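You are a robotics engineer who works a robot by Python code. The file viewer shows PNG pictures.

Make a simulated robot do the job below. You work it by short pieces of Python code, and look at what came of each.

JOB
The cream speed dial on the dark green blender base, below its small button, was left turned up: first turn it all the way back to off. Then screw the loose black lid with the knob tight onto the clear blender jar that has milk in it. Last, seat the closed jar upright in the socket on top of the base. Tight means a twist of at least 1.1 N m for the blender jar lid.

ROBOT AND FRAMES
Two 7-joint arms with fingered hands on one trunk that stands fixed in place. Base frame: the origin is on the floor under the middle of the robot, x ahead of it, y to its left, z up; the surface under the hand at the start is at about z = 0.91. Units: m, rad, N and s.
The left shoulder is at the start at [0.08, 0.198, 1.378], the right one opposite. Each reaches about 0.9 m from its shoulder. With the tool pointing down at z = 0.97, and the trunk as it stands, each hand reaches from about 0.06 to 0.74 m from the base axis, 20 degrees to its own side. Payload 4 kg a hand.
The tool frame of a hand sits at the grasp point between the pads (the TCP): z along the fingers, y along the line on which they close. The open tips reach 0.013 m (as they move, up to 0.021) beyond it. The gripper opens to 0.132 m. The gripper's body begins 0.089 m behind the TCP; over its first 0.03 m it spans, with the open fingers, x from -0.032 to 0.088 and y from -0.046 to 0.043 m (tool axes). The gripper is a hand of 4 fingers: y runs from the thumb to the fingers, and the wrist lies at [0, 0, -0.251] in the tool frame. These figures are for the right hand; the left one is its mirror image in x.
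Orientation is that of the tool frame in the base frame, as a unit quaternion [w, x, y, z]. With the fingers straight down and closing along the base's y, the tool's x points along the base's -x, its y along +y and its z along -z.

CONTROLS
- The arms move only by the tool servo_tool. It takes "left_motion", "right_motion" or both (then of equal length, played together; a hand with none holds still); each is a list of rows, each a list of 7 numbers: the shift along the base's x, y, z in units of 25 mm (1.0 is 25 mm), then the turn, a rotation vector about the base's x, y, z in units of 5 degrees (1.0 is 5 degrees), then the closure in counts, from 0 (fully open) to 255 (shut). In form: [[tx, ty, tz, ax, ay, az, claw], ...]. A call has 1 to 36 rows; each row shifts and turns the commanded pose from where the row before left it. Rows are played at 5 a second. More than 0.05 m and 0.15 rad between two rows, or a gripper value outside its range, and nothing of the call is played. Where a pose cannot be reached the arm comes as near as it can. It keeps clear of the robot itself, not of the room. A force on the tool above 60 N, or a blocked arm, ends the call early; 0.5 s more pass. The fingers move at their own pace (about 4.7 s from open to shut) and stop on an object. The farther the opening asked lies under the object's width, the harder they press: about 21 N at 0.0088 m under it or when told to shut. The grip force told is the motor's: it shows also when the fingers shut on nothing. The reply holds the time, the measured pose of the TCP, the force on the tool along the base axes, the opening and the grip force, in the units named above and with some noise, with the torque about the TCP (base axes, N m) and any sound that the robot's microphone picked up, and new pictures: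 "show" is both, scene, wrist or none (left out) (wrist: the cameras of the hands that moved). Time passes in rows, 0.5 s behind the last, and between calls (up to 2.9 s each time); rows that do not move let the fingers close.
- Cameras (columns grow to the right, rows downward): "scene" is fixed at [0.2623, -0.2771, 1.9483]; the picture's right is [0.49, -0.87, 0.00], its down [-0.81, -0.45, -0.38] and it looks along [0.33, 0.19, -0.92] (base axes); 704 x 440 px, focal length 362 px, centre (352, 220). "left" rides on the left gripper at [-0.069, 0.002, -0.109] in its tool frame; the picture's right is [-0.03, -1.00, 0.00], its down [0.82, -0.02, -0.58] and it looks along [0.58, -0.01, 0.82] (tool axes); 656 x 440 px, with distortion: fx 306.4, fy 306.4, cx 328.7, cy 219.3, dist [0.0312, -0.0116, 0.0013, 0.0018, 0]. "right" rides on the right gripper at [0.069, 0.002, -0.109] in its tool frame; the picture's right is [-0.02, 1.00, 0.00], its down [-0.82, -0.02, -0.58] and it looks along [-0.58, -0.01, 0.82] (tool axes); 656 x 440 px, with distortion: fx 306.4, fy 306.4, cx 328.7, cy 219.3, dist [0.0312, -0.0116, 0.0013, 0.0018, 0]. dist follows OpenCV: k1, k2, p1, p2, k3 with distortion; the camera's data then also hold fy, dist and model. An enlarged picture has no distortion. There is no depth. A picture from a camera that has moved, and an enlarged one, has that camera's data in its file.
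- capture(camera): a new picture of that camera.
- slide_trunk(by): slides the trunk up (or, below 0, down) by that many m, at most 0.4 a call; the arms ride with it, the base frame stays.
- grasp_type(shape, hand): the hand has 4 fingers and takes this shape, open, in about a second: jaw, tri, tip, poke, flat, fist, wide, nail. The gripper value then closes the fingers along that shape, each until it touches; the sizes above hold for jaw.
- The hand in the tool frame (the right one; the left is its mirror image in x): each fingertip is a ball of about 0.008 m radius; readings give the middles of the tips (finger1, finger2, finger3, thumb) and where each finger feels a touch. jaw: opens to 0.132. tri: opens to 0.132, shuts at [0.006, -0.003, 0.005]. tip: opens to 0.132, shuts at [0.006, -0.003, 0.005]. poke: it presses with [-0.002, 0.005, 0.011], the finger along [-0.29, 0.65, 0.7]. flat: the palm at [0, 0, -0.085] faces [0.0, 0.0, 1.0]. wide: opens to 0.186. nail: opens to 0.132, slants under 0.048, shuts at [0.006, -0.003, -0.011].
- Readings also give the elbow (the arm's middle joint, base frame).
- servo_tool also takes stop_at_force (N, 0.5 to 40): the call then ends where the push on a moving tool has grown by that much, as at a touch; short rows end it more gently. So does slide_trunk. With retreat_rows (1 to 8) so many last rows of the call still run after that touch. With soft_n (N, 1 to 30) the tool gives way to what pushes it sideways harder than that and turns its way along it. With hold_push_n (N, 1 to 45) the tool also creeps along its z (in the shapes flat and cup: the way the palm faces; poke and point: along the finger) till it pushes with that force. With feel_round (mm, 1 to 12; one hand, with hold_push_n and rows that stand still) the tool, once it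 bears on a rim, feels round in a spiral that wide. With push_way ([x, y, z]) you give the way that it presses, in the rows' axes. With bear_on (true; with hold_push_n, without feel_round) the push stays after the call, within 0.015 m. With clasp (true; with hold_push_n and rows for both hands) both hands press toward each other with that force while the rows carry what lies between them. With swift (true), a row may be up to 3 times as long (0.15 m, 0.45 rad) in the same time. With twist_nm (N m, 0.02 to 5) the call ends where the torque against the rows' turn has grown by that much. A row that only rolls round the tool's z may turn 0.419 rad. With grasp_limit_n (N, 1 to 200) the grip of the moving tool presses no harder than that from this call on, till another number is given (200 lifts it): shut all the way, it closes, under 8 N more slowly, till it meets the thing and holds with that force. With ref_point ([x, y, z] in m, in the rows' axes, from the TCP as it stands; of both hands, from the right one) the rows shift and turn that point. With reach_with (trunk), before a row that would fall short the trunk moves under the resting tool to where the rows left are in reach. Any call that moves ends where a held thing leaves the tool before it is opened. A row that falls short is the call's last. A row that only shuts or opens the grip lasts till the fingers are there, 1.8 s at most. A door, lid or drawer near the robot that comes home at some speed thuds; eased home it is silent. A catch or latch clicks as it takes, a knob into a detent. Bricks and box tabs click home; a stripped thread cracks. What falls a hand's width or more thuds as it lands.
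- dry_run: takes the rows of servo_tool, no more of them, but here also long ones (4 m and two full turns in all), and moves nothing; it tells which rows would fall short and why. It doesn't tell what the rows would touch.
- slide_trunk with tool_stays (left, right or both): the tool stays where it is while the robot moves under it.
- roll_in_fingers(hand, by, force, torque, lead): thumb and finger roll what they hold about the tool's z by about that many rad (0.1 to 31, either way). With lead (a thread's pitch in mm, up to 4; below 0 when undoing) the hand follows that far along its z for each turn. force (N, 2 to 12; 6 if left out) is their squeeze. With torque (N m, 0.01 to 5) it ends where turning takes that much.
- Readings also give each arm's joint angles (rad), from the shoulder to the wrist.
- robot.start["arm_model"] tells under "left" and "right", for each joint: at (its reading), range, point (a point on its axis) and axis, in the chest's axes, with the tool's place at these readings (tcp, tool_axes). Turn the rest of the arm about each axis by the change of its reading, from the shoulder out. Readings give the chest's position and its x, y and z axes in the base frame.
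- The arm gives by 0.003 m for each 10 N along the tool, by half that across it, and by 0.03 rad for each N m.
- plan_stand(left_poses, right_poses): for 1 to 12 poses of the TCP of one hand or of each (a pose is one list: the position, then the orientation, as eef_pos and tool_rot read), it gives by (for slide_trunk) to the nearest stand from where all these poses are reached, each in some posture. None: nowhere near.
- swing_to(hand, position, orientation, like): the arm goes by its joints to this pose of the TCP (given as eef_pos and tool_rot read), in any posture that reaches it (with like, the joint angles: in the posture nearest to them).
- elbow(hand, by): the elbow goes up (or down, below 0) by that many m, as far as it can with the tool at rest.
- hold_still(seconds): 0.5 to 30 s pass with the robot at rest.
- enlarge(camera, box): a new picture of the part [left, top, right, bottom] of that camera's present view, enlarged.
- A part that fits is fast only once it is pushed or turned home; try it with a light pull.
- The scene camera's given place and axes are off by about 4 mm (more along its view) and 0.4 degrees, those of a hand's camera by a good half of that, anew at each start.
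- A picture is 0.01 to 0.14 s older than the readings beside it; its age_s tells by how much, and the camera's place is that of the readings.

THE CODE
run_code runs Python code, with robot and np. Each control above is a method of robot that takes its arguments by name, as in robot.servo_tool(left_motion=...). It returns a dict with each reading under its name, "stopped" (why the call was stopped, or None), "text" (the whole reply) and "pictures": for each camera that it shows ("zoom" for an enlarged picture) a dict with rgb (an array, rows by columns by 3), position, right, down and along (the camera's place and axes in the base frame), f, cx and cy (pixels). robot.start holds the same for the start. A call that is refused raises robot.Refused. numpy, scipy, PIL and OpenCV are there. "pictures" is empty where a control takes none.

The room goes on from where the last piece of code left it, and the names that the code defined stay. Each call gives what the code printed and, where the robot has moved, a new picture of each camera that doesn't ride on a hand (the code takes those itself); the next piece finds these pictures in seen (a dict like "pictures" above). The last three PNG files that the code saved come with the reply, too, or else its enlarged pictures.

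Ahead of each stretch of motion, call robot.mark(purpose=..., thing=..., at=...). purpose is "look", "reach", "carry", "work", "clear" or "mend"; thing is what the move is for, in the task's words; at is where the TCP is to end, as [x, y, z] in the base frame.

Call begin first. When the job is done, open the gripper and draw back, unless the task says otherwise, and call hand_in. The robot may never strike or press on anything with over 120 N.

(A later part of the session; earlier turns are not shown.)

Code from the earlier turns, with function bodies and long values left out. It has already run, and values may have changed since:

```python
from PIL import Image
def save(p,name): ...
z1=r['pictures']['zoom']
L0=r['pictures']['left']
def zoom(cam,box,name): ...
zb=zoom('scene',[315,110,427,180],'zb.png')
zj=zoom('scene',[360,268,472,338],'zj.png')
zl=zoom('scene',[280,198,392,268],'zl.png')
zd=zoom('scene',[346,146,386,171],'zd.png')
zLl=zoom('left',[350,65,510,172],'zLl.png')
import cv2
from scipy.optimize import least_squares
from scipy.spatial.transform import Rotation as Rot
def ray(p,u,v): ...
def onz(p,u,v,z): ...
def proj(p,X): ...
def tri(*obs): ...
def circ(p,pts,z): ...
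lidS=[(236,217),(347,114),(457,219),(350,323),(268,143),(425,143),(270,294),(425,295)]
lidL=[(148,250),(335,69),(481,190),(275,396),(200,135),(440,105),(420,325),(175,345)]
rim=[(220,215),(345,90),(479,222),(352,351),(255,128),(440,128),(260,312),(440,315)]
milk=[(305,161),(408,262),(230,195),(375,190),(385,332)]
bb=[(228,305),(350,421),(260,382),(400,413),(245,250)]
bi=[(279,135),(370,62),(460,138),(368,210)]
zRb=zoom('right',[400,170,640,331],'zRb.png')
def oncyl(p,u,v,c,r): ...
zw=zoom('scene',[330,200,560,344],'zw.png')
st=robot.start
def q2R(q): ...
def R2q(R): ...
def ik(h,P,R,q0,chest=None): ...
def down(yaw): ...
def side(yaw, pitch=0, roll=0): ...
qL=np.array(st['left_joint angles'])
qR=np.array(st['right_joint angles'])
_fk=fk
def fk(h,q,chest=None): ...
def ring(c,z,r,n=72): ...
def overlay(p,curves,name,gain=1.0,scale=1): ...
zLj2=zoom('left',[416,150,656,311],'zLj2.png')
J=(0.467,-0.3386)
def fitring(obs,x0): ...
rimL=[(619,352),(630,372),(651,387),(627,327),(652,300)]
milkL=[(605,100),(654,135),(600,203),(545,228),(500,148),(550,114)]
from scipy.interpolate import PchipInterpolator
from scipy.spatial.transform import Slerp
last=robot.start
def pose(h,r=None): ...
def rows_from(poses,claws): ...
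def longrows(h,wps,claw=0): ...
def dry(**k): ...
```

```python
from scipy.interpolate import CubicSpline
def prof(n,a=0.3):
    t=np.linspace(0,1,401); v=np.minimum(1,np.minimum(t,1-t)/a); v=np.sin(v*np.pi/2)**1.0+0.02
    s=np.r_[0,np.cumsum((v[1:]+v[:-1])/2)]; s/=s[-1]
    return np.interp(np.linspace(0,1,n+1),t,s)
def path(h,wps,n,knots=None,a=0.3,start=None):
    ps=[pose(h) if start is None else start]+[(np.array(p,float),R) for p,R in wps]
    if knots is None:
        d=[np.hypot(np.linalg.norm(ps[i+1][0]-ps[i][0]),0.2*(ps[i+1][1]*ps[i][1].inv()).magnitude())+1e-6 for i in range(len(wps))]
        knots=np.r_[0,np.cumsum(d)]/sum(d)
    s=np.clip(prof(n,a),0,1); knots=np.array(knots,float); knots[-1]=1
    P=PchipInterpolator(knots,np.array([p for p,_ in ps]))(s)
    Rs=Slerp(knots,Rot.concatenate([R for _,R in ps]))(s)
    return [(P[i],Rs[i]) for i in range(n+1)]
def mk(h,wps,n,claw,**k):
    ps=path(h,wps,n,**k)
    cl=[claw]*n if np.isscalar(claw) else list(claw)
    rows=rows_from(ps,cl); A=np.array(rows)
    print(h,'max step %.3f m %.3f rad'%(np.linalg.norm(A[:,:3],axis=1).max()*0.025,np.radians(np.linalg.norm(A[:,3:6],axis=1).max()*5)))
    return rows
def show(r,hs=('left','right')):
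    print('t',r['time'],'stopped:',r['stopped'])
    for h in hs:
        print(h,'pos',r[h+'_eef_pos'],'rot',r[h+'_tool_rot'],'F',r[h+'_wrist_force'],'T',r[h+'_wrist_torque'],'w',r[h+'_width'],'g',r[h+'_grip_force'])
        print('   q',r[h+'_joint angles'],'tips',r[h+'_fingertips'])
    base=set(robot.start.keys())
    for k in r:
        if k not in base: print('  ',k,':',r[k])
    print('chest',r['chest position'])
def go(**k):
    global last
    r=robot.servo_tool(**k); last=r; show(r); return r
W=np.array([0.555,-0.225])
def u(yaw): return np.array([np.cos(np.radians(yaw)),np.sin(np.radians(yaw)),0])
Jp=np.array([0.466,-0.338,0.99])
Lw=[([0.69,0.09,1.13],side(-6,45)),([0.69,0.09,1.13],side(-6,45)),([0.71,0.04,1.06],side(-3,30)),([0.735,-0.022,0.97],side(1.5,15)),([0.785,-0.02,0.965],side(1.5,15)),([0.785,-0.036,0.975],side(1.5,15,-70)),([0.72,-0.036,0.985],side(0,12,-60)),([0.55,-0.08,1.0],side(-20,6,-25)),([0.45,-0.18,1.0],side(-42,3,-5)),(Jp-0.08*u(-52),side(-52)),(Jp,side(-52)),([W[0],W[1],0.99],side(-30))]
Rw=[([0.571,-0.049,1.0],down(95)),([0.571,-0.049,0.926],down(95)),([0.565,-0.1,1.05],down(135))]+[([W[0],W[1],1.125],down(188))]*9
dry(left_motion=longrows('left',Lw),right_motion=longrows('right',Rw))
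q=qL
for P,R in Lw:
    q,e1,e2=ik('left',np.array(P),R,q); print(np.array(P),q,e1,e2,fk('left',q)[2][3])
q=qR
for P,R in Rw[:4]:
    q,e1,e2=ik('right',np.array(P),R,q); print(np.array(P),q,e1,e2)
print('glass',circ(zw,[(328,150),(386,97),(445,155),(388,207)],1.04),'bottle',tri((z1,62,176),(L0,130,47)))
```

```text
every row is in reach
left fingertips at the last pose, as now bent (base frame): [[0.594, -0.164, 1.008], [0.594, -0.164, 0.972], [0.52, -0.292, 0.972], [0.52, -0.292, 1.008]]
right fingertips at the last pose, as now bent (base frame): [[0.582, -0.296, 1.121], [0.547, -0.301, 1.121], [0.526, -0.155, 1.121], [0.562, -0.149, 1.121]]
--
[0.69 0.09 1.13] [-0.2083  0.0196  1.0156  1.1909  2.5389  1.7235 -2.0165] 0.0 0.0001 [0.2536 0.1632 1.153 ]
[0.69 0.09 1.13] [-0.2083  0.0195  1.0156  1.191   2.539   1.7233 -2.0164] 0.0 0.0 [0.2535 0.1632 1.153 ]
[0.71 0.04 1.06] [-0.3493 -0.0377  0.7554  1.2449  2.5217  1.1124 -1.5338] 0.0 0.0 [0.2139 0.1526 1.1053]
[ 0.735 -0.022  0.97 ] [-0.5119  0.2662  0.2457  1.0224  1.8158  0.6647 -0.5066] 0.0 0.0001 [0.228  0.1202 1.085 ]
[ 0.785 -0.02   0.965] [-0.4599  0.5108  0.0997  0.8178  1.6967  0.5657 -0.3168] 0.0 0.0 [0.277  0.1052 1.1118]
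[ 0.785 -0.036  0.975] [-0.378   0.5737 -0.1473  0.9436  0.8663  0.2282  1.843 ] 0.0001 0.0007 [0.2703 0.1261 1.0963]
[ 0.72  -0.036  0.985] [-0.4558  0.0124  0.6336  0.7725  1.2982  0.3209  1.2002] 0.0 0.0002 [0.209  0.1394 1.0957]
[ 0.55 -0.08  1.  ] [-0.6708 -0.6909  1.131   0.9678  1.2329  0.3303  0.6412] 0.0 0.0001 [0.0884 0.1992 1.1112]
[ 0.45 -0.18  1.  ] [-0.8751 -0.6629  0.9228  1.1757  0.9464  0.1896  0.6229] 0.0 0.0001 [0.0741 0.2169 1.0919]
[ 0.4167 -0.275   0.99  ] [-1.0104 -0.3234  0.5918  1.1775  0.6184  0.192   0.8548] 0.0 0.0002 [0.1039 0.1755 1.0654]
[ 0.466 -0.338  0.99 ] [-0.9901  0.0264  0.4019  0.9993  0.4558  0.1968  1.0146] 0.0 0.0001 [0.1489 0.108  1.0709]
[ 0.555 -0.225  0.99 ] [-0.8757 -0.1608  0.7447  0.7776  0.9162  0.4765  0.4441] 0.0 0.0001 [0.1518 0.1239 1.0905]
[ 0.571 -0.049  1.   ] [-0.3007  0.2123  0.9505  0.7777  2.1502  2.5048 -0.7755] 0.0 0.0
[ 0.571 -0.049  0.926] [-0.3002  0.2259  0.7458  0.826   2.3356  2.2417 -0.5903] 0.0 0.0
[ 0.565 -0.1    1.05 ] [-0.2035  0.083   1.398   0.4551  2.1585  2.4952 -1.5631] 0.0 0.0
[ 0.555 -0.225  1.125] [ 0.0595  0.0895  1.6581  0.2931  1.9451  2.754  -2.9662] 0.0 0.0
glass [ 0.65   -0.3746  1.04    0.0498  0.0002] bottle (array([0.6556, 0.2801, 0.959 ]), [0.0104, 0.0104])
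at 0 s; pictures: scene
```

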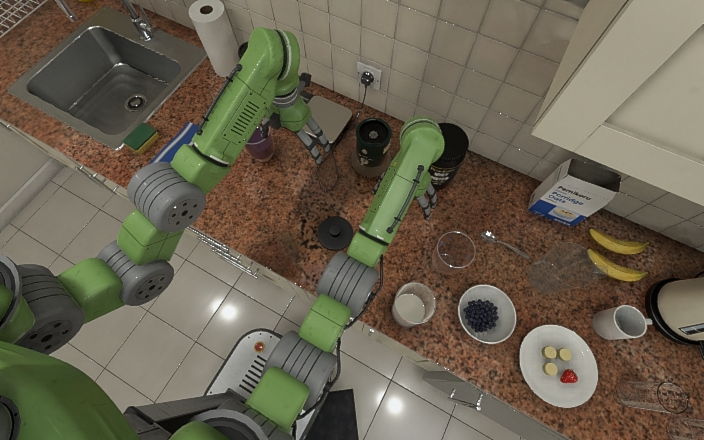

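```python
robot.mark(purpose='reach',thing='black lid with the knob',at=[0.571,-0.049,0.928])
n=20
Rr=mk('right',[([0.60,-0.088,1.05],down(65)),([0.571,-0.049,0.985],down(92))],n,0)
Lr=mk('left',[([0.69,0.085,1.13],side(-6,45))],n,np.linspace(5,66,n))
r=go(left_motion=Lr,right_motion=Rr,show='both')
L1=r['pictures']['left'];R1=r['pictures']['right'];save(L1,'l1.png')
overlay(R1,[ring((0.571,-0.049),0.929,0.0525),ring((0.571,-0.049),0.9515,0.0155),ring((0.571,-0.049),0.91,0.0525)],'r1.png',1.5,2)
```

```text
right max step 0.016 m 0.106 rad
left max step 0.007 m 0.050 rad
t 5.1 stopped: None
left pos [0.6882, 0.0858, 1.1307] rot [0.384, 0.047, 0.922, -0.021] F [-0.3, -0.4, -0.3] T [0.0, 0.02, -0.03] w 0.0955 g 0.0
   q [-0.22, 0.047, 0.942, 1.25, 2.524, 1.738, -2.011] tips [[-0.0181, 0.0577, 0.0048], [0.0185, 0.0571, 0.0054], [0.0183, -0.0565, 0.005], [-0.0184, -0.0573, 0.0048]]
right pos [0.5693, -0.0496, 0.9862] rot [0.0, 0.719, -0.695, 0.0] F [-0.1, 0.1, 0.3] T [0.02, 0.02, -0.01] w 0.132 g 0.1
   q [-0.298, 0.204, 0.923, 0.775, 2.206, 2.431, -0.67] tips [[0.0177, 0.0745, 0.005], [-0.0175, 0.0736, 0.005], [-0.0184, -0.0739, 0.0045], [0.0173, -0.0741, 0.0047]]
   left joints allow a turn about the tool's z of : [1.047, -5.061]
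   right joints allow a turn about the tool's z of : [4.014, -2.443]
chest [0.0122, 0.0001, 1.3806]
at 5 s; pictures: scene, l1.png, r1.png
```

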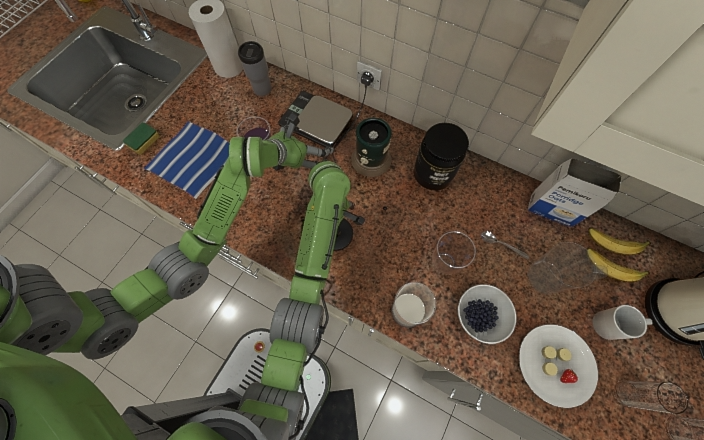

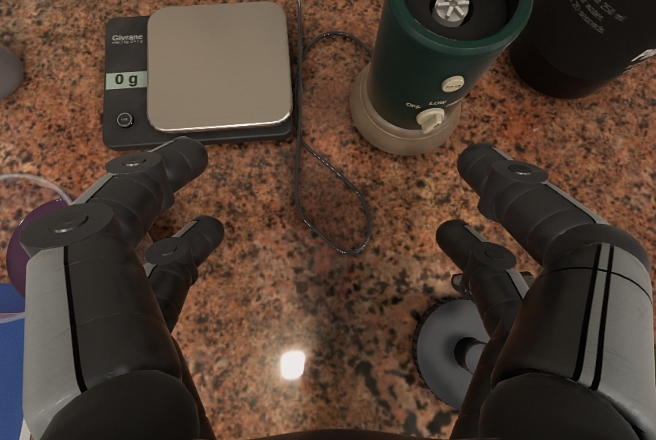

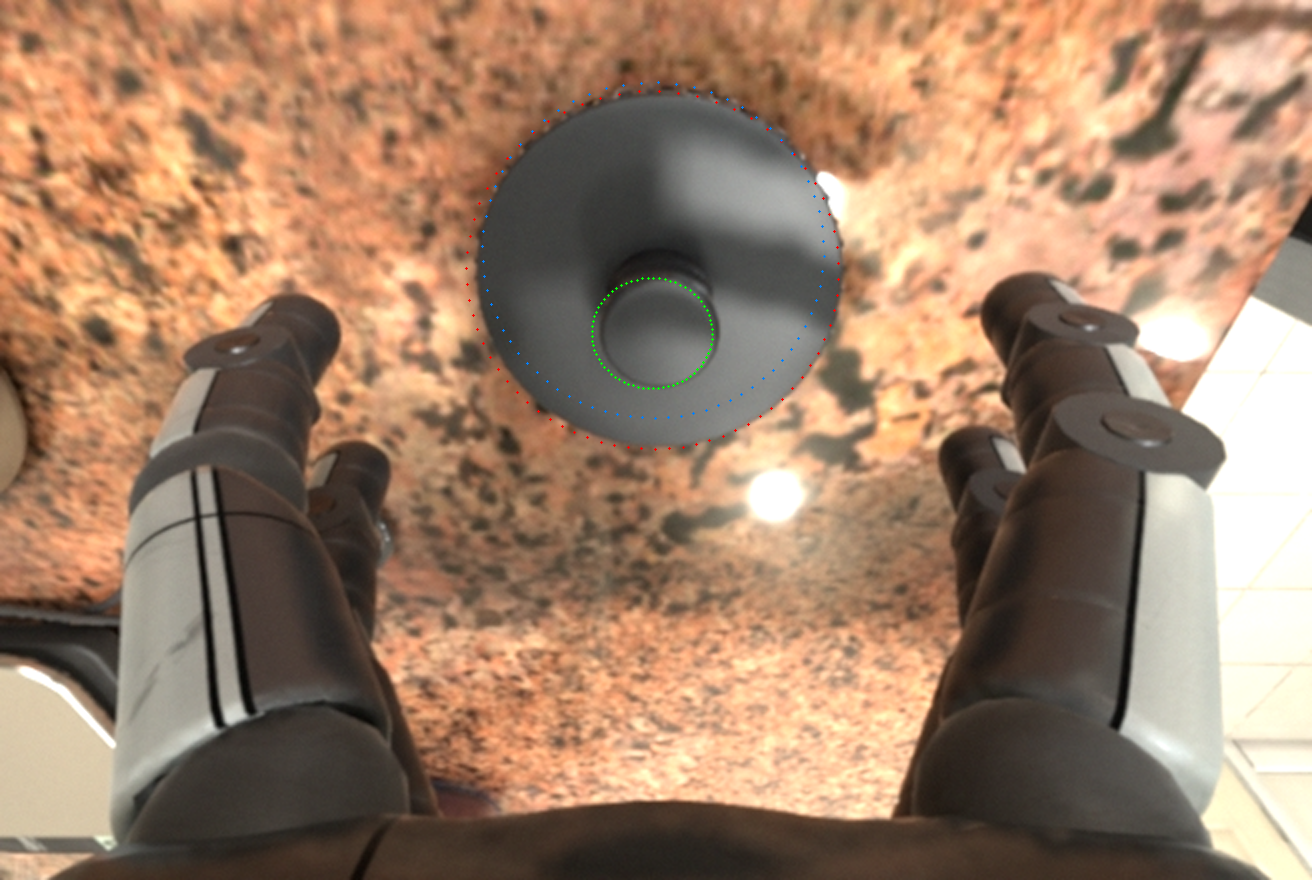

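```python
zRl=zoom('right',[180,25,480,235],'zRl.png')
zL1d=zoom('left',[380,60,500,145],'zL1d.png')
zL1b=zoom('left',[320,0,560,161],'zL1b.png')
```

```text
zRl.png {'position': [0.5702, -0.1188, 1.0955], 'right': [-1.0, -0.0092, 0.0001], 'down': [-0.0075, 0.8157, 0.5785], 'along': [-0.0054, 0.5785, -0.8157], 'f': 652.5, 'cx': 326.0, 'cy': 410.2, 'age_s': 0.085}
zL1d.png {'position': [0.6599, 0.09, 1.255], 'right': [-0.0861, -0.9961, 0.0206], 'down': [-0.9818, 0.0813, -0.1717], 'along': [0.1693, -0.0351, -0.985], 'f': 1606.0, 'cx': -248.5, 'cy': 829.4, 'age_s': 0.098}
zL1b.png {'position': [0.6599, 0.09, 1.255], 'right': [-0.0861, -0.9961, 0.0206], 'down': [-0.9818, 0.0813, -0.1717], 'along': [0.1693, -0.0351, -0.985], 'f': 851.5, 'cx': 24.5, 'cy': 603.5, 'age_s': 0.098}
at 5 s; pictures: zRl.png, zL1d.png, zL1b.png
```

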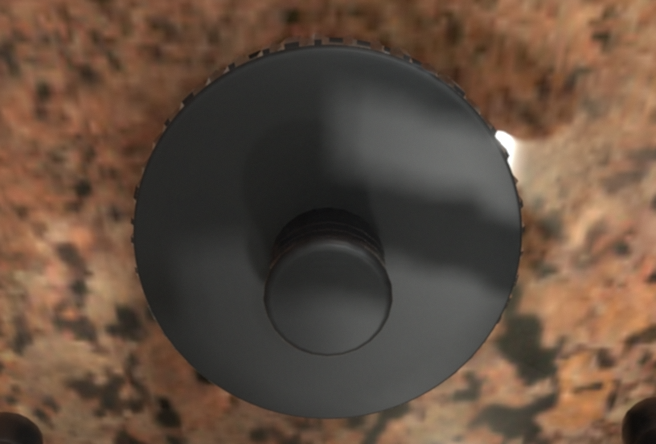

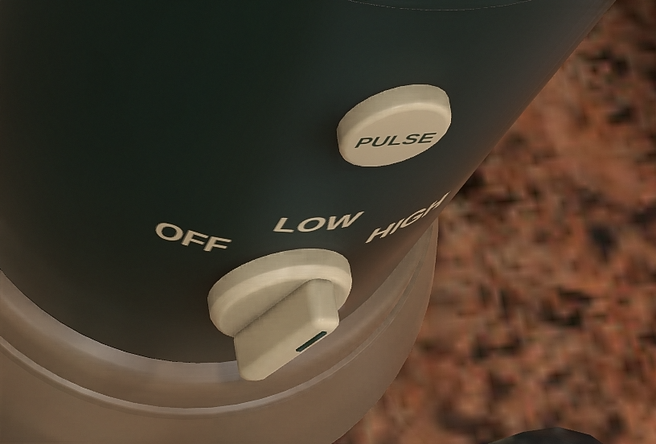

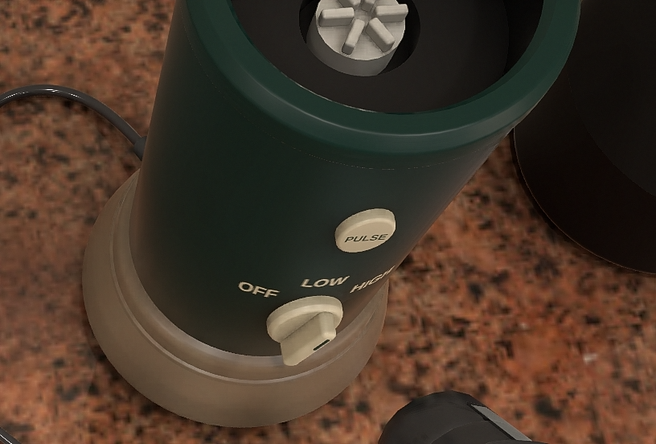

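```python
lidR=[(135,230),(328,43),(521,230),(328,418),(190,98),(465,98),(190,362),(465,362)]
print('lid top RL',fitring([(zRl,lidR),(zLl,lidL)],[0.571,-0.049,0.929,0.052]))
print('lid top RS',fitring([(zRl,lidR),(zl,lidS)],[0.571,-0.049,0.929,0.052]))
print('lid top all',fitring([(zRl,lidR),(zl,lidS),(zLl,lidL)],[0.571,-0.049,0.929,0.052]))
print('knob',tri((zRl,328,296),(zLl,331,269),(zl,345.5,199)))
print('blot1',tri((R1,1125/2,65/2),(L0,375,178)))
# counter height by photo-consistency between hand cameras
def warp(p,z,xs,ys):
    X,Y=np.meshgrid(xs,ys); uv=proj(p,np.c_[X.ravel(),Y.ravel(),np.full(X.size,z)]).astype(np.float32)
    g=cv2.cvtColor(p['rgb'],cv2.COLOR_RGB2GRAY).astype(np.float32)
    w=cv2.remap(g,uv[:,0].reshape(X.shape),uv[:,1].reshape(X.shape),cv2.INTER_LINEAR)
    w=cv2.GaussianBlur(w,(0,0),1.2)-cv2.GaussianBlur(w,(0,0),8); return w/np.linalg.norm(w)
xs=np.arange(0.53,0.61,0.001); ys=np.arange(0.02,0.09,0.001)
print([(round(z,3),round(float((warp(R1,z,xs,ys)*warp(L0,z,xs,ys)).sum()),2)) for z in np.arange(0.902,0.92,0.001)])
print('mark',tri((zL1d,312,341),(zd,306,294)))
print('LOW O',tri((zL1d,312,223),(zd,330,187)))
print('OFF',tri((zL1d,196,238),(zd,256,161)))
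print('fin bottom end',tri((zL1d,254,377),(zd,280,320)))
print('fin top end',tri((zL1d,326,318),(zd,318,279)))
print('fin top root',tri((zL1d,319,281),(zd,335,251)))
print('coupler',tri((zL1b,362,13),(zb,367,153)))
print('base bottom',fitring([(zb,bb),(zL1b,[(82,270),(130,380),(250,427),(350,390),(100,210)]),(zRb,[(56,200),(130,85),(250,52),(90,265)])],[0.86,-0.019,0.91,0.068]))
print('socket',fitring([(zb,bi),(zL1b,[(232,10),(290,80),(400,113),(490,85),(540,20)])],[0.86,-0.019,1.06,0.042]))
```

```text
lid top RL (array([ 0.5707, -0.0495,  0.9268,  0.0522]), np.float64(0.002406350452862355))
lid top RS (array([ 0.5699, -0.0481,  0.9267,  0.0529]), np.float64(0.0019591399691998536))
lid top all (array([ 0.5707, -0.0489,  0.9272,  0.0526]), np.float64(0.0026491876843306424))
knob (array([ 0.5705, -0.0495,  0.9508]), [0.0015, 0.0013, 0.0013])
blot1 (array([ 0.2786, -0.0706,  0.5855]), [0.0333, 0.0333])
[(np.float64(0.902), -0.07), (np.float64(0.903), -0.04), (np.float64(0.904), 0.03), (np.float64(0.905), 0.12), (np.float64(0.906), 0.25), (np.float64(0.907), 0.39), (np.float64(0.908), 0.53), (np.float64(0.909), 0.63), (np.float64(0.91), 0.69), (np.float64(0.911), 0.68), (np.float64(0.912), 0.6), (np.float64(0.913), 0.48), (np.float64(0.914), 0.34), (np.float64(0.915), 0.21), (np.float64(0.916), 0.11), (np.float64(0.917), 0.03), (np.float64(0.918), -0.02), (np.float64(0.919), -0.05), (np.float64(0.92), -0.06)]
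mark (array([ 0.7844, -0.0248,  0.9953]), [0.0015, 0.0015])
LOW O (array([ 0.799 , -0.0216,  1.0096]), [0.0018, 0.0018])
OFF (array([ 0.8018, -0.0044,  1.002 ]), [0.0016, 0.0016])
fin bottom end (array([ 0.7849, -0.0193,  0.981 ]), [0.0014, 0.0014])
fin top end (array([ 0.7866, -0.0262,  0.9989]), [0.0014, 0.0014])
fin top root (array([ 0.7937, -0.0261,  0.9987]), [0.0014, 0.0014])
coupler (array([ 0.8503, -0.022 ,  1.0578]), [0.0021, 0.0021])
base bottom (array([ 0.8496, -0.0243,  0.9247,  0.0667]), np.float64(0.0036220080465547474))
socket (array([ 0.8508, -0.0219,  1.0707,  0.0428]), np.float64(0.003993571185070863))
at 5 s; pictures: none, as the robot has not moved
```

```python
n=13
Rr=mk('right',[([0.5702,-0.049,0.9255],down(92))],n,np.linspace(0,28,n),a=0.15)
r=go(right_motion=Rr,stop_at_force=4)
if r['stopped'] is None and abs(r['right_eef_pos'][2]-0.9255)<0.0015:
    r=go(right_motion=[[0,0,0,0,0,0,255]]+[[0,0,0,0,0,0,255]],show='wrist')
    save(r['pictures']['right'],'r2.png'); print(r['text'])
```

```text
right max step 0.005 m 0.000 rad
t 8.1 stopped: None
left pos [0.6885, 0.0858, 1.1305] rot [0.384, 0.047, 0.922, -0.021] F [-0.3, 0.6, 0.9] T [0.01, -0.02, 0.02] w 0.0955 g 0.0
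   q [-0.22, 0.047, 0.942, 1.248, 2.524, 1.738, -2.011] tips [[-0.0181, 0.0577, 0.0048], [0.0185, 0.0571, 0.0054], [0.0183, -0.0565, 0.005], [-0.0184, -0.0573, 0.0048]]
right pos [0.5711, -0.0486, 0.925] rot [0.001, 0.719, -0.695, 0.0] F [0.5, 0.2, -0.8] T [0.0, 0.02, -0.03] w 0.1169 g 0.1
   q [-0.3, 0.234, 0.73, 0.82, 2.347, 2.224, -0.527] tips [[0.0181, 0.0669, 0.0042], [-0.0182, 0.0672, 0.0057], [-0.0183, -0.0666, 0.005], [0.0176, -0.0669, 0.0046]]
   right joints allow a turn about the tool's z of : [3.665, -2.618]
chest [0.0123, 0.0002, 1.3805]
t 9.9 stopped: None
left pos [0.6884, 0.0859, 1.1305] rot [0.384, 0.047, 0.922, -0.021] F [0.3, -0.1, 0.4] T [0.03, 0.02, -0.03] w 0.0955 g 0.1
   q [-0.22, 0.047, 0.942, 1.248, 2.524, 1.738, -2.011] tips [[-0.0181, 0.0577, 0.0048], [0.0185, 0.0571, 0.0054], [0.0183, -0.0565, 0.005], [-0.0184, -0.0573, 0.0048]]
right pos [0.5711, -0.0486, 0.9252] rot [0.0, 0.719, -0.695, 0.001] F [0.3, 0.2, -0.3] T [0.0, -0.01, -0.03] w 0.092 g 21.3
   q [-0.3, 0.234, 0.731, 0.822, 2.347, 2.224, -0.527] tips [[0.0181, 0.0533, 0.0044], [-0.0179, 0.0515, 0.0053], [-0.0182, -0.0544, 0.0048], [0.0185, -0.0572, 0.0055]]
   left_mean force : [-0.09, 0.11, 0.27]
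   right_mean force : [-0.04, -0.01, -0.02]
   right_touch : [[0.0171, 0.049, 0.0043], [-0.0154, 0.0481, 0.0049], [-0.0161, -0.0517, 0.0048], [0.0181, -0.0527, 0.002]]
   right joints allow a turn about the tool's z of : [3.665, -2.618]
chest [0.0123, 0.0002, 1.3806]
time: 9.9
left_eef_pos: [0.6884, 0.0859, 1.1305]
left_tool_rot: [0.384, 0.047, 0.922, -0.021]
left_wrist_force: [0.3, -0.1, 0.4]
left_mean force: [-0.09, 0.11, 0.27]
left_wrist_torque: [0.03, 0.02, -0.03]
left_width: 0.0955
left_grip_force: 0.1
left_shape: jaw
left_fingertips: [[-0.0181, 0.0577, 0.0048], [0.0185, 0.0571, 0.0054], [0.0183, -0.0565, 0.005], [-0.0184, -0.0573, 0.0048]]
left_joint angles: [-0.22, 0.047, 0.942, 1.248, 2.524, 1.738, -2.011]
left_elbow: [0.2454, 0.1607, 1.1506]
right_eef_pos: [0.5711, -0.0486, 0.9252]
right_tool_rot: [0.0, 0.719, -0.695, 0.001]
right_wrist_force: [0.3, 0.2, -0.3]
right_mean force: [-0.04, -0.01, -0.02]
right_wrist_torque: [0.0, -0.01, -0.03]
right_width: 0.092
right_grip_force: 21.3
right_shape: jaw
right_fingertips: [[0.0181, 0.0533, 0.0044], [-0.0179, 0.0515, 0.0053], [-0.0182, -0.0544, 0.0048], [0.0185, -0.0572, 0.0055]]
right_touch: [[0.0171, 0.049, 0.0043], [-0.0154, 0.0481, 0.0049], [-0.0161, -0.0517, 0.0048], [0.0181, -0.0527, 0.002]]
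right_joint angles: [-0.3, 0.234, 0.731, 0.822, 2.347, 2.224, -0.527]
right_elbow: [0.2713, -0.1376, 1.1515]
right joints allow a turn about the tool's z of: [3.665, -2.618]
trunk travel left (down, up): [-0.787, 0.053]
chest position: [0.0123, 0.0002, 1.3806]
chest axes: [[1.0, 0.0, -0.0088], [0.0, 1.0, -0.0001], [0.0088, 0.0001, 1.0]]
at 10 s; pictures: scene, r2.png
```

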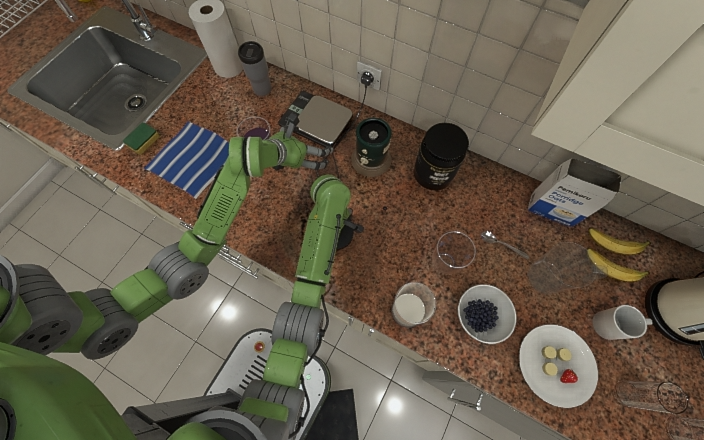

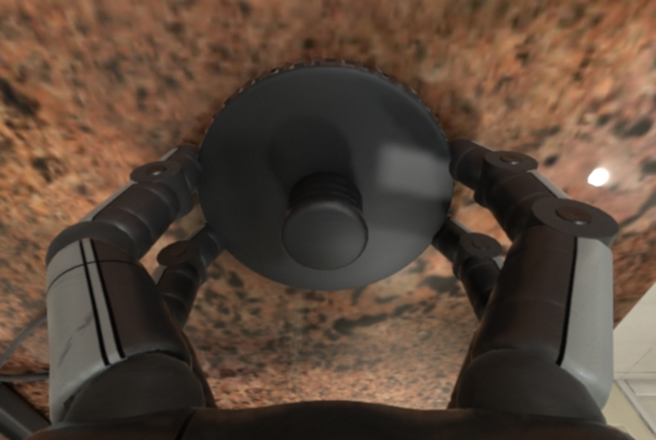

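```python
R2=r['pictures']['right']; poseR2=pose('right')
zR2=zoom('right',[150,50,500,300],'zR2.png')
W=np.array([0.565,-0.215])
UP=np.array([-0.018,0,0.005])
Rd=side(1.5,15)
Ppre=np.array([0.742,-0.0235,0.988])
robot.mark(purpose='reach',thing='cream speed dial',at=(np.array([0.789,-0.022,0.988])-Rd.apply(UP)).tolist())
n=22
Rr=mk('right',[([0.571,-0.055,0.965],down(96)),([0.568,-0.13,1.065],down(135)),([W[0],W[1],1.122],down(182))],n,255)
Lr=mk('left',[([0.692,0.075,1.11],side(-5,41)),([0.708,0.01,1.02],side(-1,24)),(Ppre-Rd.apply(UP),Rd)],n,np.linspace(72,212,n),knots=[0,0.25,0.7,1])
r=go(left_motion=Lr,right_motion=Rr,show='both')
L3=r['pictures']['left'];R3=r['pictures']['right'];save(L3,'l3.png');save(R3,'r3.png')
zL3=zoom('left',[240,30,420,151],'zL3.png')
```

```text
zR2.png {'position': [0.5728, -0.1174, 1.0344], 'right': [-1.0, -0.0121, 0.0002], 'down': [-0.0097, 0.8162, 0.5778], 'along': [-0.0072, 0.5778, -0.8162], 'f': 546.8, 'cx': 335.3, 'cy': 300.1, 'age_s': 0.107}
right max step 0.017 m 0.103 rad
left max step 0.017 m 0.039 rad
t 15.5 stopped: None
left pos [0.732, -0.0229, 0.9696] rot [0.606, -0.007, 0.795, 0.006] F [-0.2, 0.5, 0.8] T [-0.01, -0.01, 0.03] w 0.0216 g 0.1
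   q [-0.513, 0.241, 0.29, 1.011, 1.84, 0.665, -0.534] tips [[-0.0186, 0.0192, 0.0048], [0.0186, 0.0192, 0.0048], [0.0177, -0.0192, 0.0046], [-0.0182, -0.0189, 0.0053]]
right pos [0.5638, -0.215, 1.1217] rot [-0.001, 1.0, 0.017, -0.004] F [-0.3, 0.3, -1.2] T [-0.01, -0.02, -0.01] w 0.0919 g 21.3
   q [0.037, 0.164, 1.651, 0.178, 2.039, 2.648, -2.744] tips [[0.0181, 0.0533, 0.0044], [-0.0179, 0.0515, 0.0053], [-0.0182, -0.0544, 0.0048], [0.0189, -0.0567, 0.005]]
   right_touch : [[0.0172, 0.0489, 0.004], [-0.0165, 0.0477, 0.0042], [-0.0167, -0.0511, 0.0042], [0.0166, -0.0524, 0.0025]]
   left joints allow a turn about the tool's z of : [3.142, -3.491]
   right joints allow a turn about the tool's z of : [5.934, -0.349]
chest [0.0133, -0.0005, 1.375]
zL3.png {'position': [0.6452, -0.024, 1.066], 'right': [0.0271, -0.9994, 0.0224], 'down': [-0.7728, -0.0352, -0.6336], 'along': [0.634, -0.0001, -0.7734], 'f': 1120.6, 'cx': 323.8, 'cy': 689.6, 'age_s': 0.109}
at 16 s; pictures: scene, l3.png, r3.png, zL3.png
```

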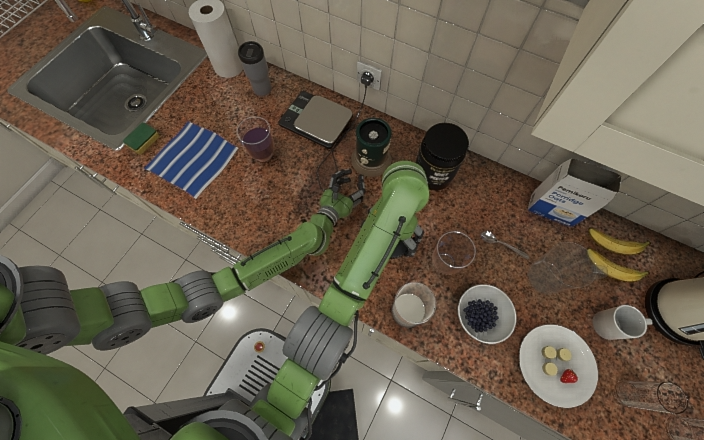

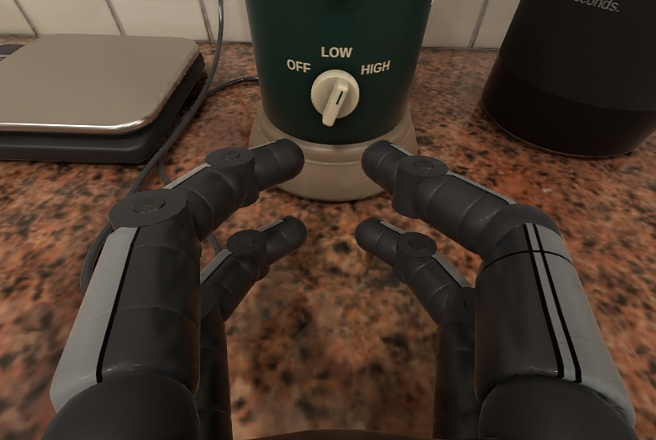

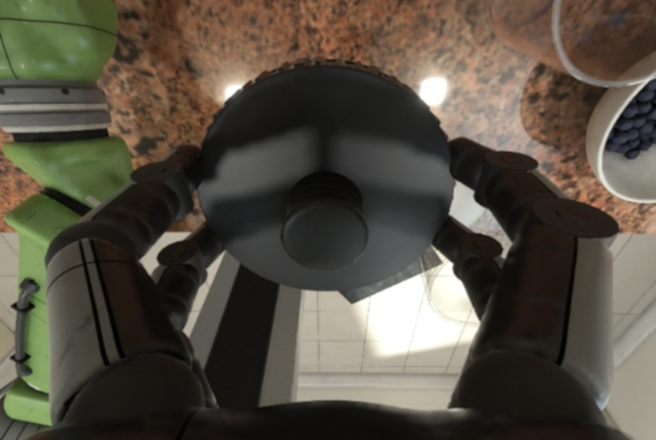

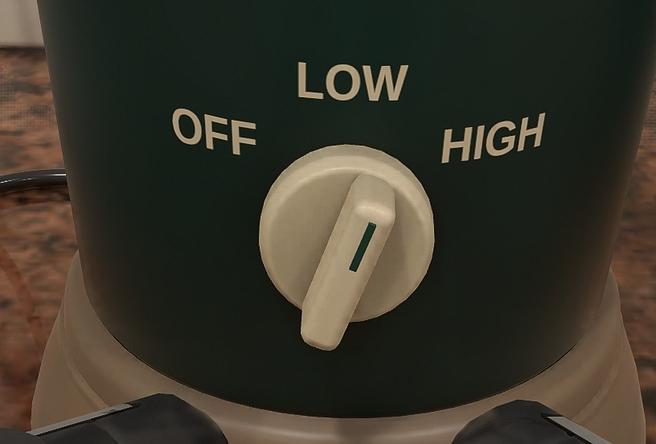

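```python
print('mark top',tri((zL3,372,224),(zL1d,325,333)))
print('mark bot',tri((zL3,354,270),(zL1d,299,350)))
print('mark 3',tri((zL3,363,247),(zL1d,312,341),(zd,306,294)))
print('mark L3+S',tri((zL3,363,247),(zd,306,294)))
print('LOW O',tri((zL3,345,81),(zL1d,312,223)),tri((zL3,345,81),(zd,330,187)))
print('OFF O',tri((zL3,187,127),(zL1d,169,232)))
print('OFF F',tri((zL3,217,133),(zL1d,196,239)))
print('H',tri((zL3,456,145),(zL1d,379,233)))
print('fin bottom end',tri((zL3,318,347),(zL1d,255,377)))
print('fin top root',tri((zL3,374,178),(zL1d,319,281)))
# fingertips check
P,R=pose('left'); tips=P+R.apply(np.array(last['left_fingertips']))
print(tips, proj(L3,tips))
def ball(c,p,r=0.008):
    d=c-p['position']; d/=np.linalg.norm(d); a=np.cross(d,[0,0,1.]); a/=np.linalg.norm(a); b=np.cross(d,a)
    t=np.linspace(0,2*np.pi,40); return c+r*(np.outer(np.cos(t),a)+np.outer(np.sin(t),b))
zL3f=zoom('left',[215,115,455,276],'zL3f.png')
overlay(zL3f,[ball(t,zL3f) for t in tips],'o2.png',1.8,2)
```

```text
mark top (array([ 0.7859, -0.0284,  0.9912]), [0.0002, 0.0002])
mark bot (array([ 0.7862, -0.0263,  0.9844]), [0.0002, 0.0002])
mark 3 (array([ 0.7865, -0.0259,  0.9896]), [0.0022, 0.0014, 0.0034])
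mark L3+S (array([ 0.7897, -0.025 ,  0.9869]), [0.0025, 0.0025])
LOW O (array([ 0.8007, -0.0241,  1.0028]), [0.0001, 0.0001]) (array([ 0.8046, -0.0218,  1.0021]), [0.0024, 0.0024])
OFF O (array([ 0.8057, -0.0022,  0.994 ]), [0.0002, 0.0002])
OFF F (array([ 0.8039, -0.0067,  0.9942]), [0.0003, 0.0003])
H (array([ 0.8028, -0.0398,  0.994 ]), [0.0001, 0.0001])
fin bottom end (array([ 0.787, -0.022,  0.972]), [0.0007, 0.0007])
fin top root (array([ 0.7952, -0.0284,  0.9927]), [0.0, 0.0])
[[ 0.7412 -0.0035  0.9863]
 [ 0.7313 -0.0037  0.9504]
 [ 0.7321 -0.0421  0.9513]
 [ 0.7423 -0.0416  0.9857]] [[279.6074 158.2443]
 [284.9688 231.9657]
 [366.7967 232.4439]
 [374.5475 160.8772]]
zL3f.png {'position': [0.6452, -0.024, 1.066], 'right': [0.0271, -0.9994, 0.0224], 'down': [-0.7728, -0.0352, -0.6336], 'along': [0.634, -0.0001, -0.7734], 'f': 841.5, 'cx': 311.5, 'cy': 286.9, 'age_s': 0.109}
at 16 s; pictures: zL3f.png, o2.png
```

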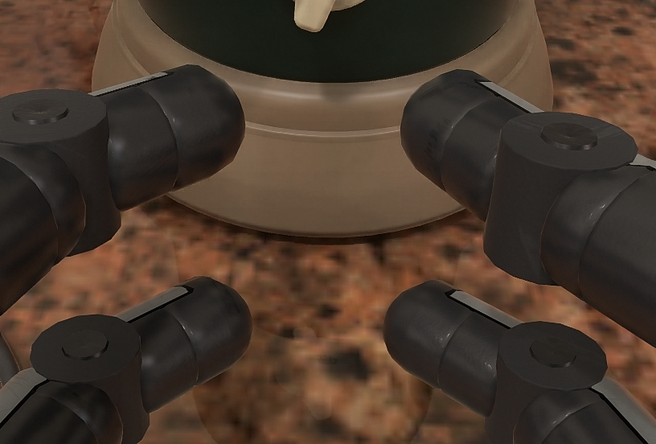

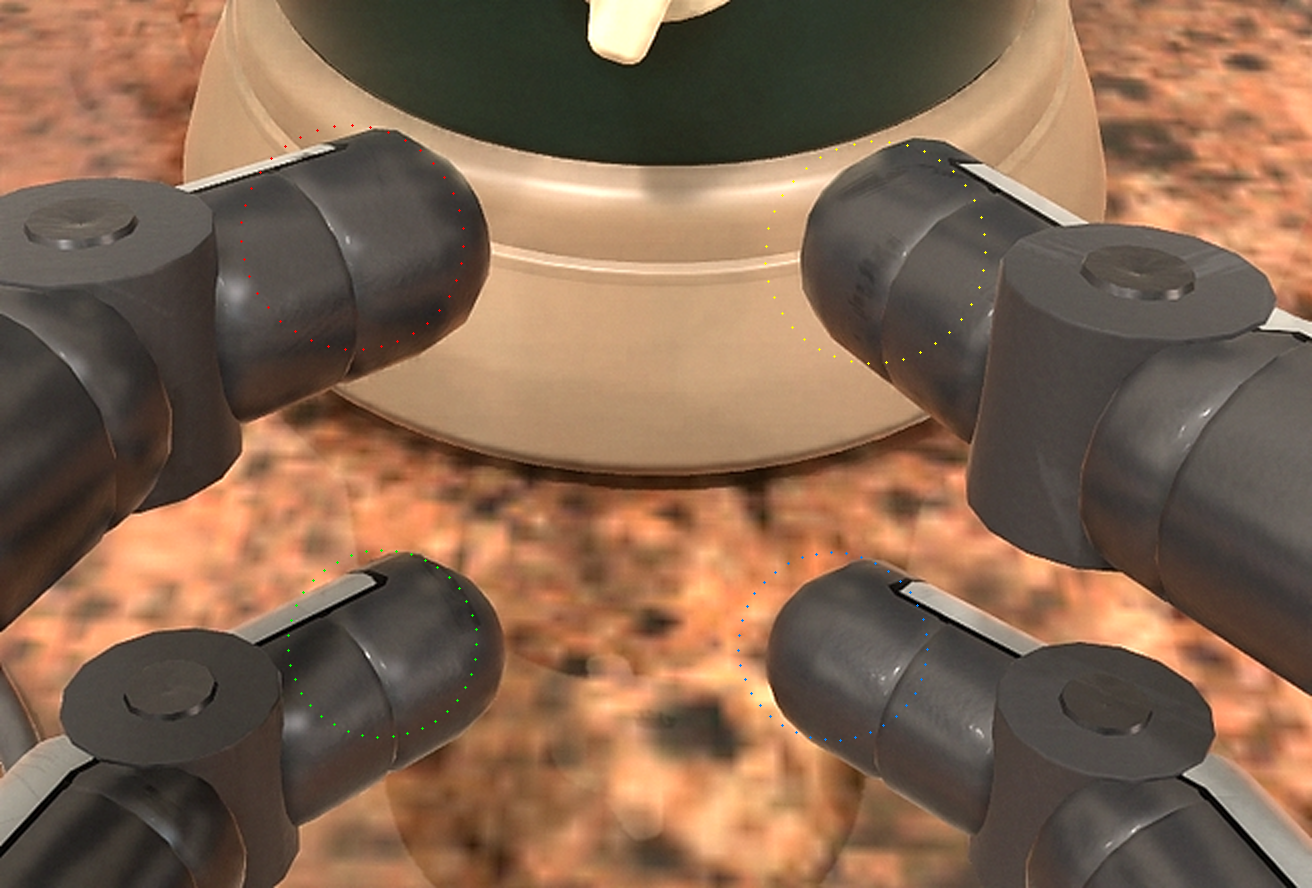

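```python
def fixL(p,d=0.0023):
    p=dict(p); p['position']=np.array(p['position'])-d*np.array(p['right']); return p
ax=u(1.5)
Dc=np.array([0.786,-0.0231,0.982])
Rg=side(1.5,15,17)
p1=Dc-0.003*ax-Rg.apply(UP)
Lr=mk('left',[(p1-0.012*ax,Rg),(p1,Rg)],11,230,a=0.2,knots=[0,0.72,1])
Lr+=[[float(x) for x in np.r_[ax*0.001/0.025,0,0,0]]+[230]]*6
r=go(left_motion=Lr,stop_at_force=2,show='wrist')
P,R=pose('left'); print('pair',P+R.apply(UP))
zL4=zoom('left',[245,90,425,211],'zL4.png')
zs=zoom('scene',[325,130,405,180],'zs.png')
```

```text
left max step 0.005 m 0.044 rad
t 19.4 stopped: None
left pos [0.7791, -0.0226, 0.9696] rot [0.604, 0.079, 0.783, 0.124] F [0.2, 0.6, -0.9] T [-0.02, -0.05, -0.02] w 0.0124 g 0.0
   q [-0.499, 0.517, 0.143, 0.747, 1.567, 0.689, -0.531] tips [[-0.0188, 0.0135, 0.0051], [0.018, 0.0136, 0.0049], [0.0177, -0.0143, 0.0045], [-0.0176, -0.0145, 0.005]]
right pos [0.5639, -0.2152, 1.1214] rot [-0.001, 1.0, 0.016, -0.004] F [-1.3, 0.1, 0.4] T [0.0, 0.0, -0.02] w 0.0919 g 21.2
   q [0.037, 0.162, 1.653, 0.178, 2.037, 2.648, -2.744] tips [[0.0181, 0.0533, 0.0044], [-0.0179, 0.0515, 0.0053], [-0.0182, -0.0544, 0.0048], [0.0177, -0.0569, 0.0055]]
   right_touch : [[0.0174, 0.0493, 0.0036], [-0.0163, 0.0477, 0.0042], [-0.0172, -0.0511, 0.004], [0.0168, -0.0529, 0.0027]]
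   left joints allow a turn about the tool's z of : [2.967, -3.491]
chest [0.0137, -0.0007, 1.375]
pair [ 0.7886 -0.027   0.9851]
zL4.png {'position': [0.6917, -0.0499, 1.0579], 'right': [0.033, -0.9631, -0.2672], 'down': [-0.7674, 0.1468, -0.624], 'along': [0.6402, 0.2256, -0.7343], 'f': 1120.1, 'cx': 305.6, 'cy': 472.4, 'age_s': 0.089}
zs.png {'position': [0.2623, -0.2771, 1.9483], 'right': [0.4857, -0.8741, 0.0], 'down': [-0.808, -0.449, -0.3815], 'along': [0.3335, 0.1853, -0.9244], 'f': 3188.9, 'cx': 237.6, 'cy': 792.0, 'age_s': 0.086}
at 19 s; pictures: scene, zL4.png, zs.png
```

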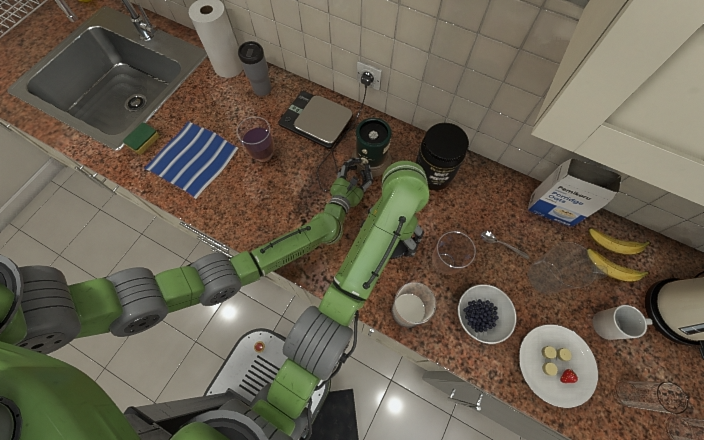

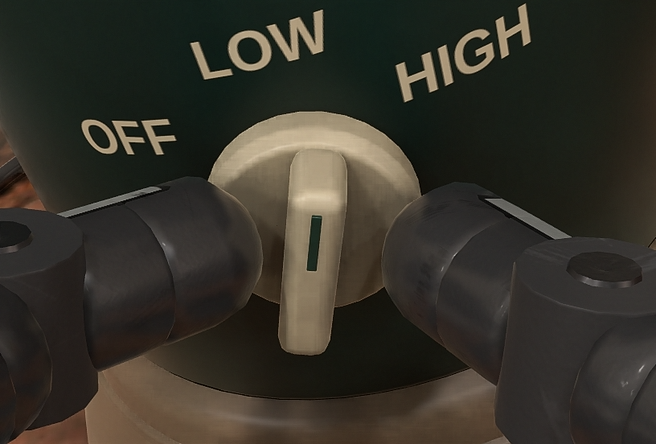

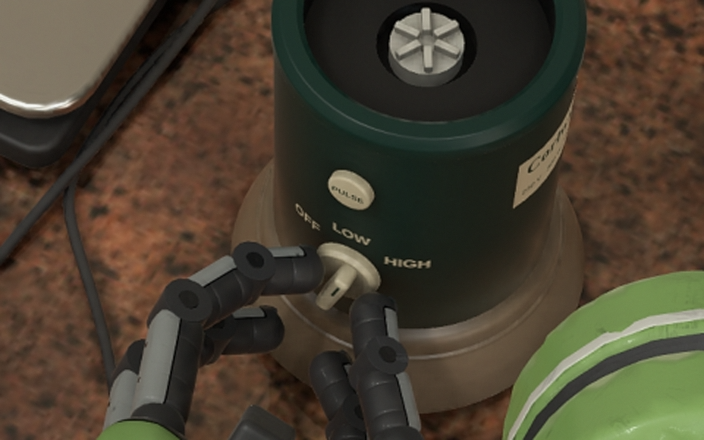

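```python
c=robot.capture(camera='left'); print(c.keys()); print(c['text'][:400]); print(c['pictures']['left']['position'], r['pictures']['left']['position'])
for d in [0,0.0023]:
    a,b,cc=fixL(zL4,d),fixL(zL3,d),fixL(zL1d,d)
    print(d,'mark top',tri((a,316,216),(b,372,224),(cc,325,333)))
    print(d,'mark bot',tri((a,312,270),(b,354,270),(cc,299,350)))
    print(d,'O',tri((a,247,50),(b,345,81),(cc,312,223)))
def onx(p,u_,v,x):
    o,d=ray(p,u_,v); return o+d*(x-o[0])/d[0]
a=fixL(zL4)
print('fin front ends',onx(a,317,200,0.7862),onx(a,305,354,0.7862))
print('disc',onx(a,208,190,0.797),onx(a,420,195,0.797))
```

```text
dict_keys(['stopped', 'text', 'taken', 'pictures'])
taken
[ 0.6917 -0.0499  1.0579] [ 0.6917 -0.0499  1.0579]
0 mark top (array([ 0.7861, -0.0287,  0.9903]), [0.0009, 0.0007, 0.0004])
0 mark bot (array([ 0.7863, -0.0265,  0.9835]), [0.001, 0.0007, 0.0005])
0 O (array([ 0.8009, -0.0242,  1.002 ]), [0.001, 0.0007, 0.0005])
0.0023 mark top (array([ 0.7863, -0.0264,  0.9904]), [0.0006, 0.0006, 0.0004])
0.0023 mark bot (array([ 0.7866, -0.0242,  0.9835]), [0.0007, 0.0005, 0.0005])
0.0023 O (array([ 0.801 , -0.0218,  1.0021]), [0.0007, 0.0004, 0.0004])
fin front ends [ 0.7862 -0.0271  0.9916] [ 0.7862 -0.0201  0.9709]
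disc [ 0.797  -0.0131  0.9883] [ 0.797  -0.0362  0.9818]
at 19 s; pictures: none, as the robot has not moved
```

```python
L4=fixL(c['pictures']['left']); 
Image.fromarray(np.clip(cv2.resize(L4['rgb'],None,fx=2,fy=2,interpolation=cv2.INTER_CUBIC)*1.8,0,255).astype(np.uint8)).save('l4.png')
P3,R3_=np.array([0.732,-0.0229,0.9696]),q2R([0.606,-0.007,0.795,0.006])
def intool(p,P,R,u_,v,x):
    o,d=ray(p,u_,v); o=R.inv().apply(o-P); d=R.inv().apply(d); return o+d*(x-o[0])/d[0]
for x in [-0.029,-0.031,-0.033]:
    print(x,'mid joint',intool(fixL(L3),P3,R3_,148,207,x),'edge',intool(fixL(L3),P3,R3_,109,215,x),'distal',intool(fixL(L3),P3,R3_,230,156,x))
```

```text
-0.029 mid joint [-0.029   0.0449 -0.048 ] edge [-0.029   0.0518 -0.0516] distal [-0.029   0.0336 -0.0177]
-0.031 mid joint [-0.031   0.0428 -0.051 ] edge [-0.031   0.0494 -0.0544] distal [-0.031   0.0321 -0.0222]
-0.033 mid joint [-0.033   0.0408 -0.054 ] edge [-0.033   0.047  -0.0572] distal [-0.033   0.0306 -0.0267]
at 19 s; pictures: l4.png
```

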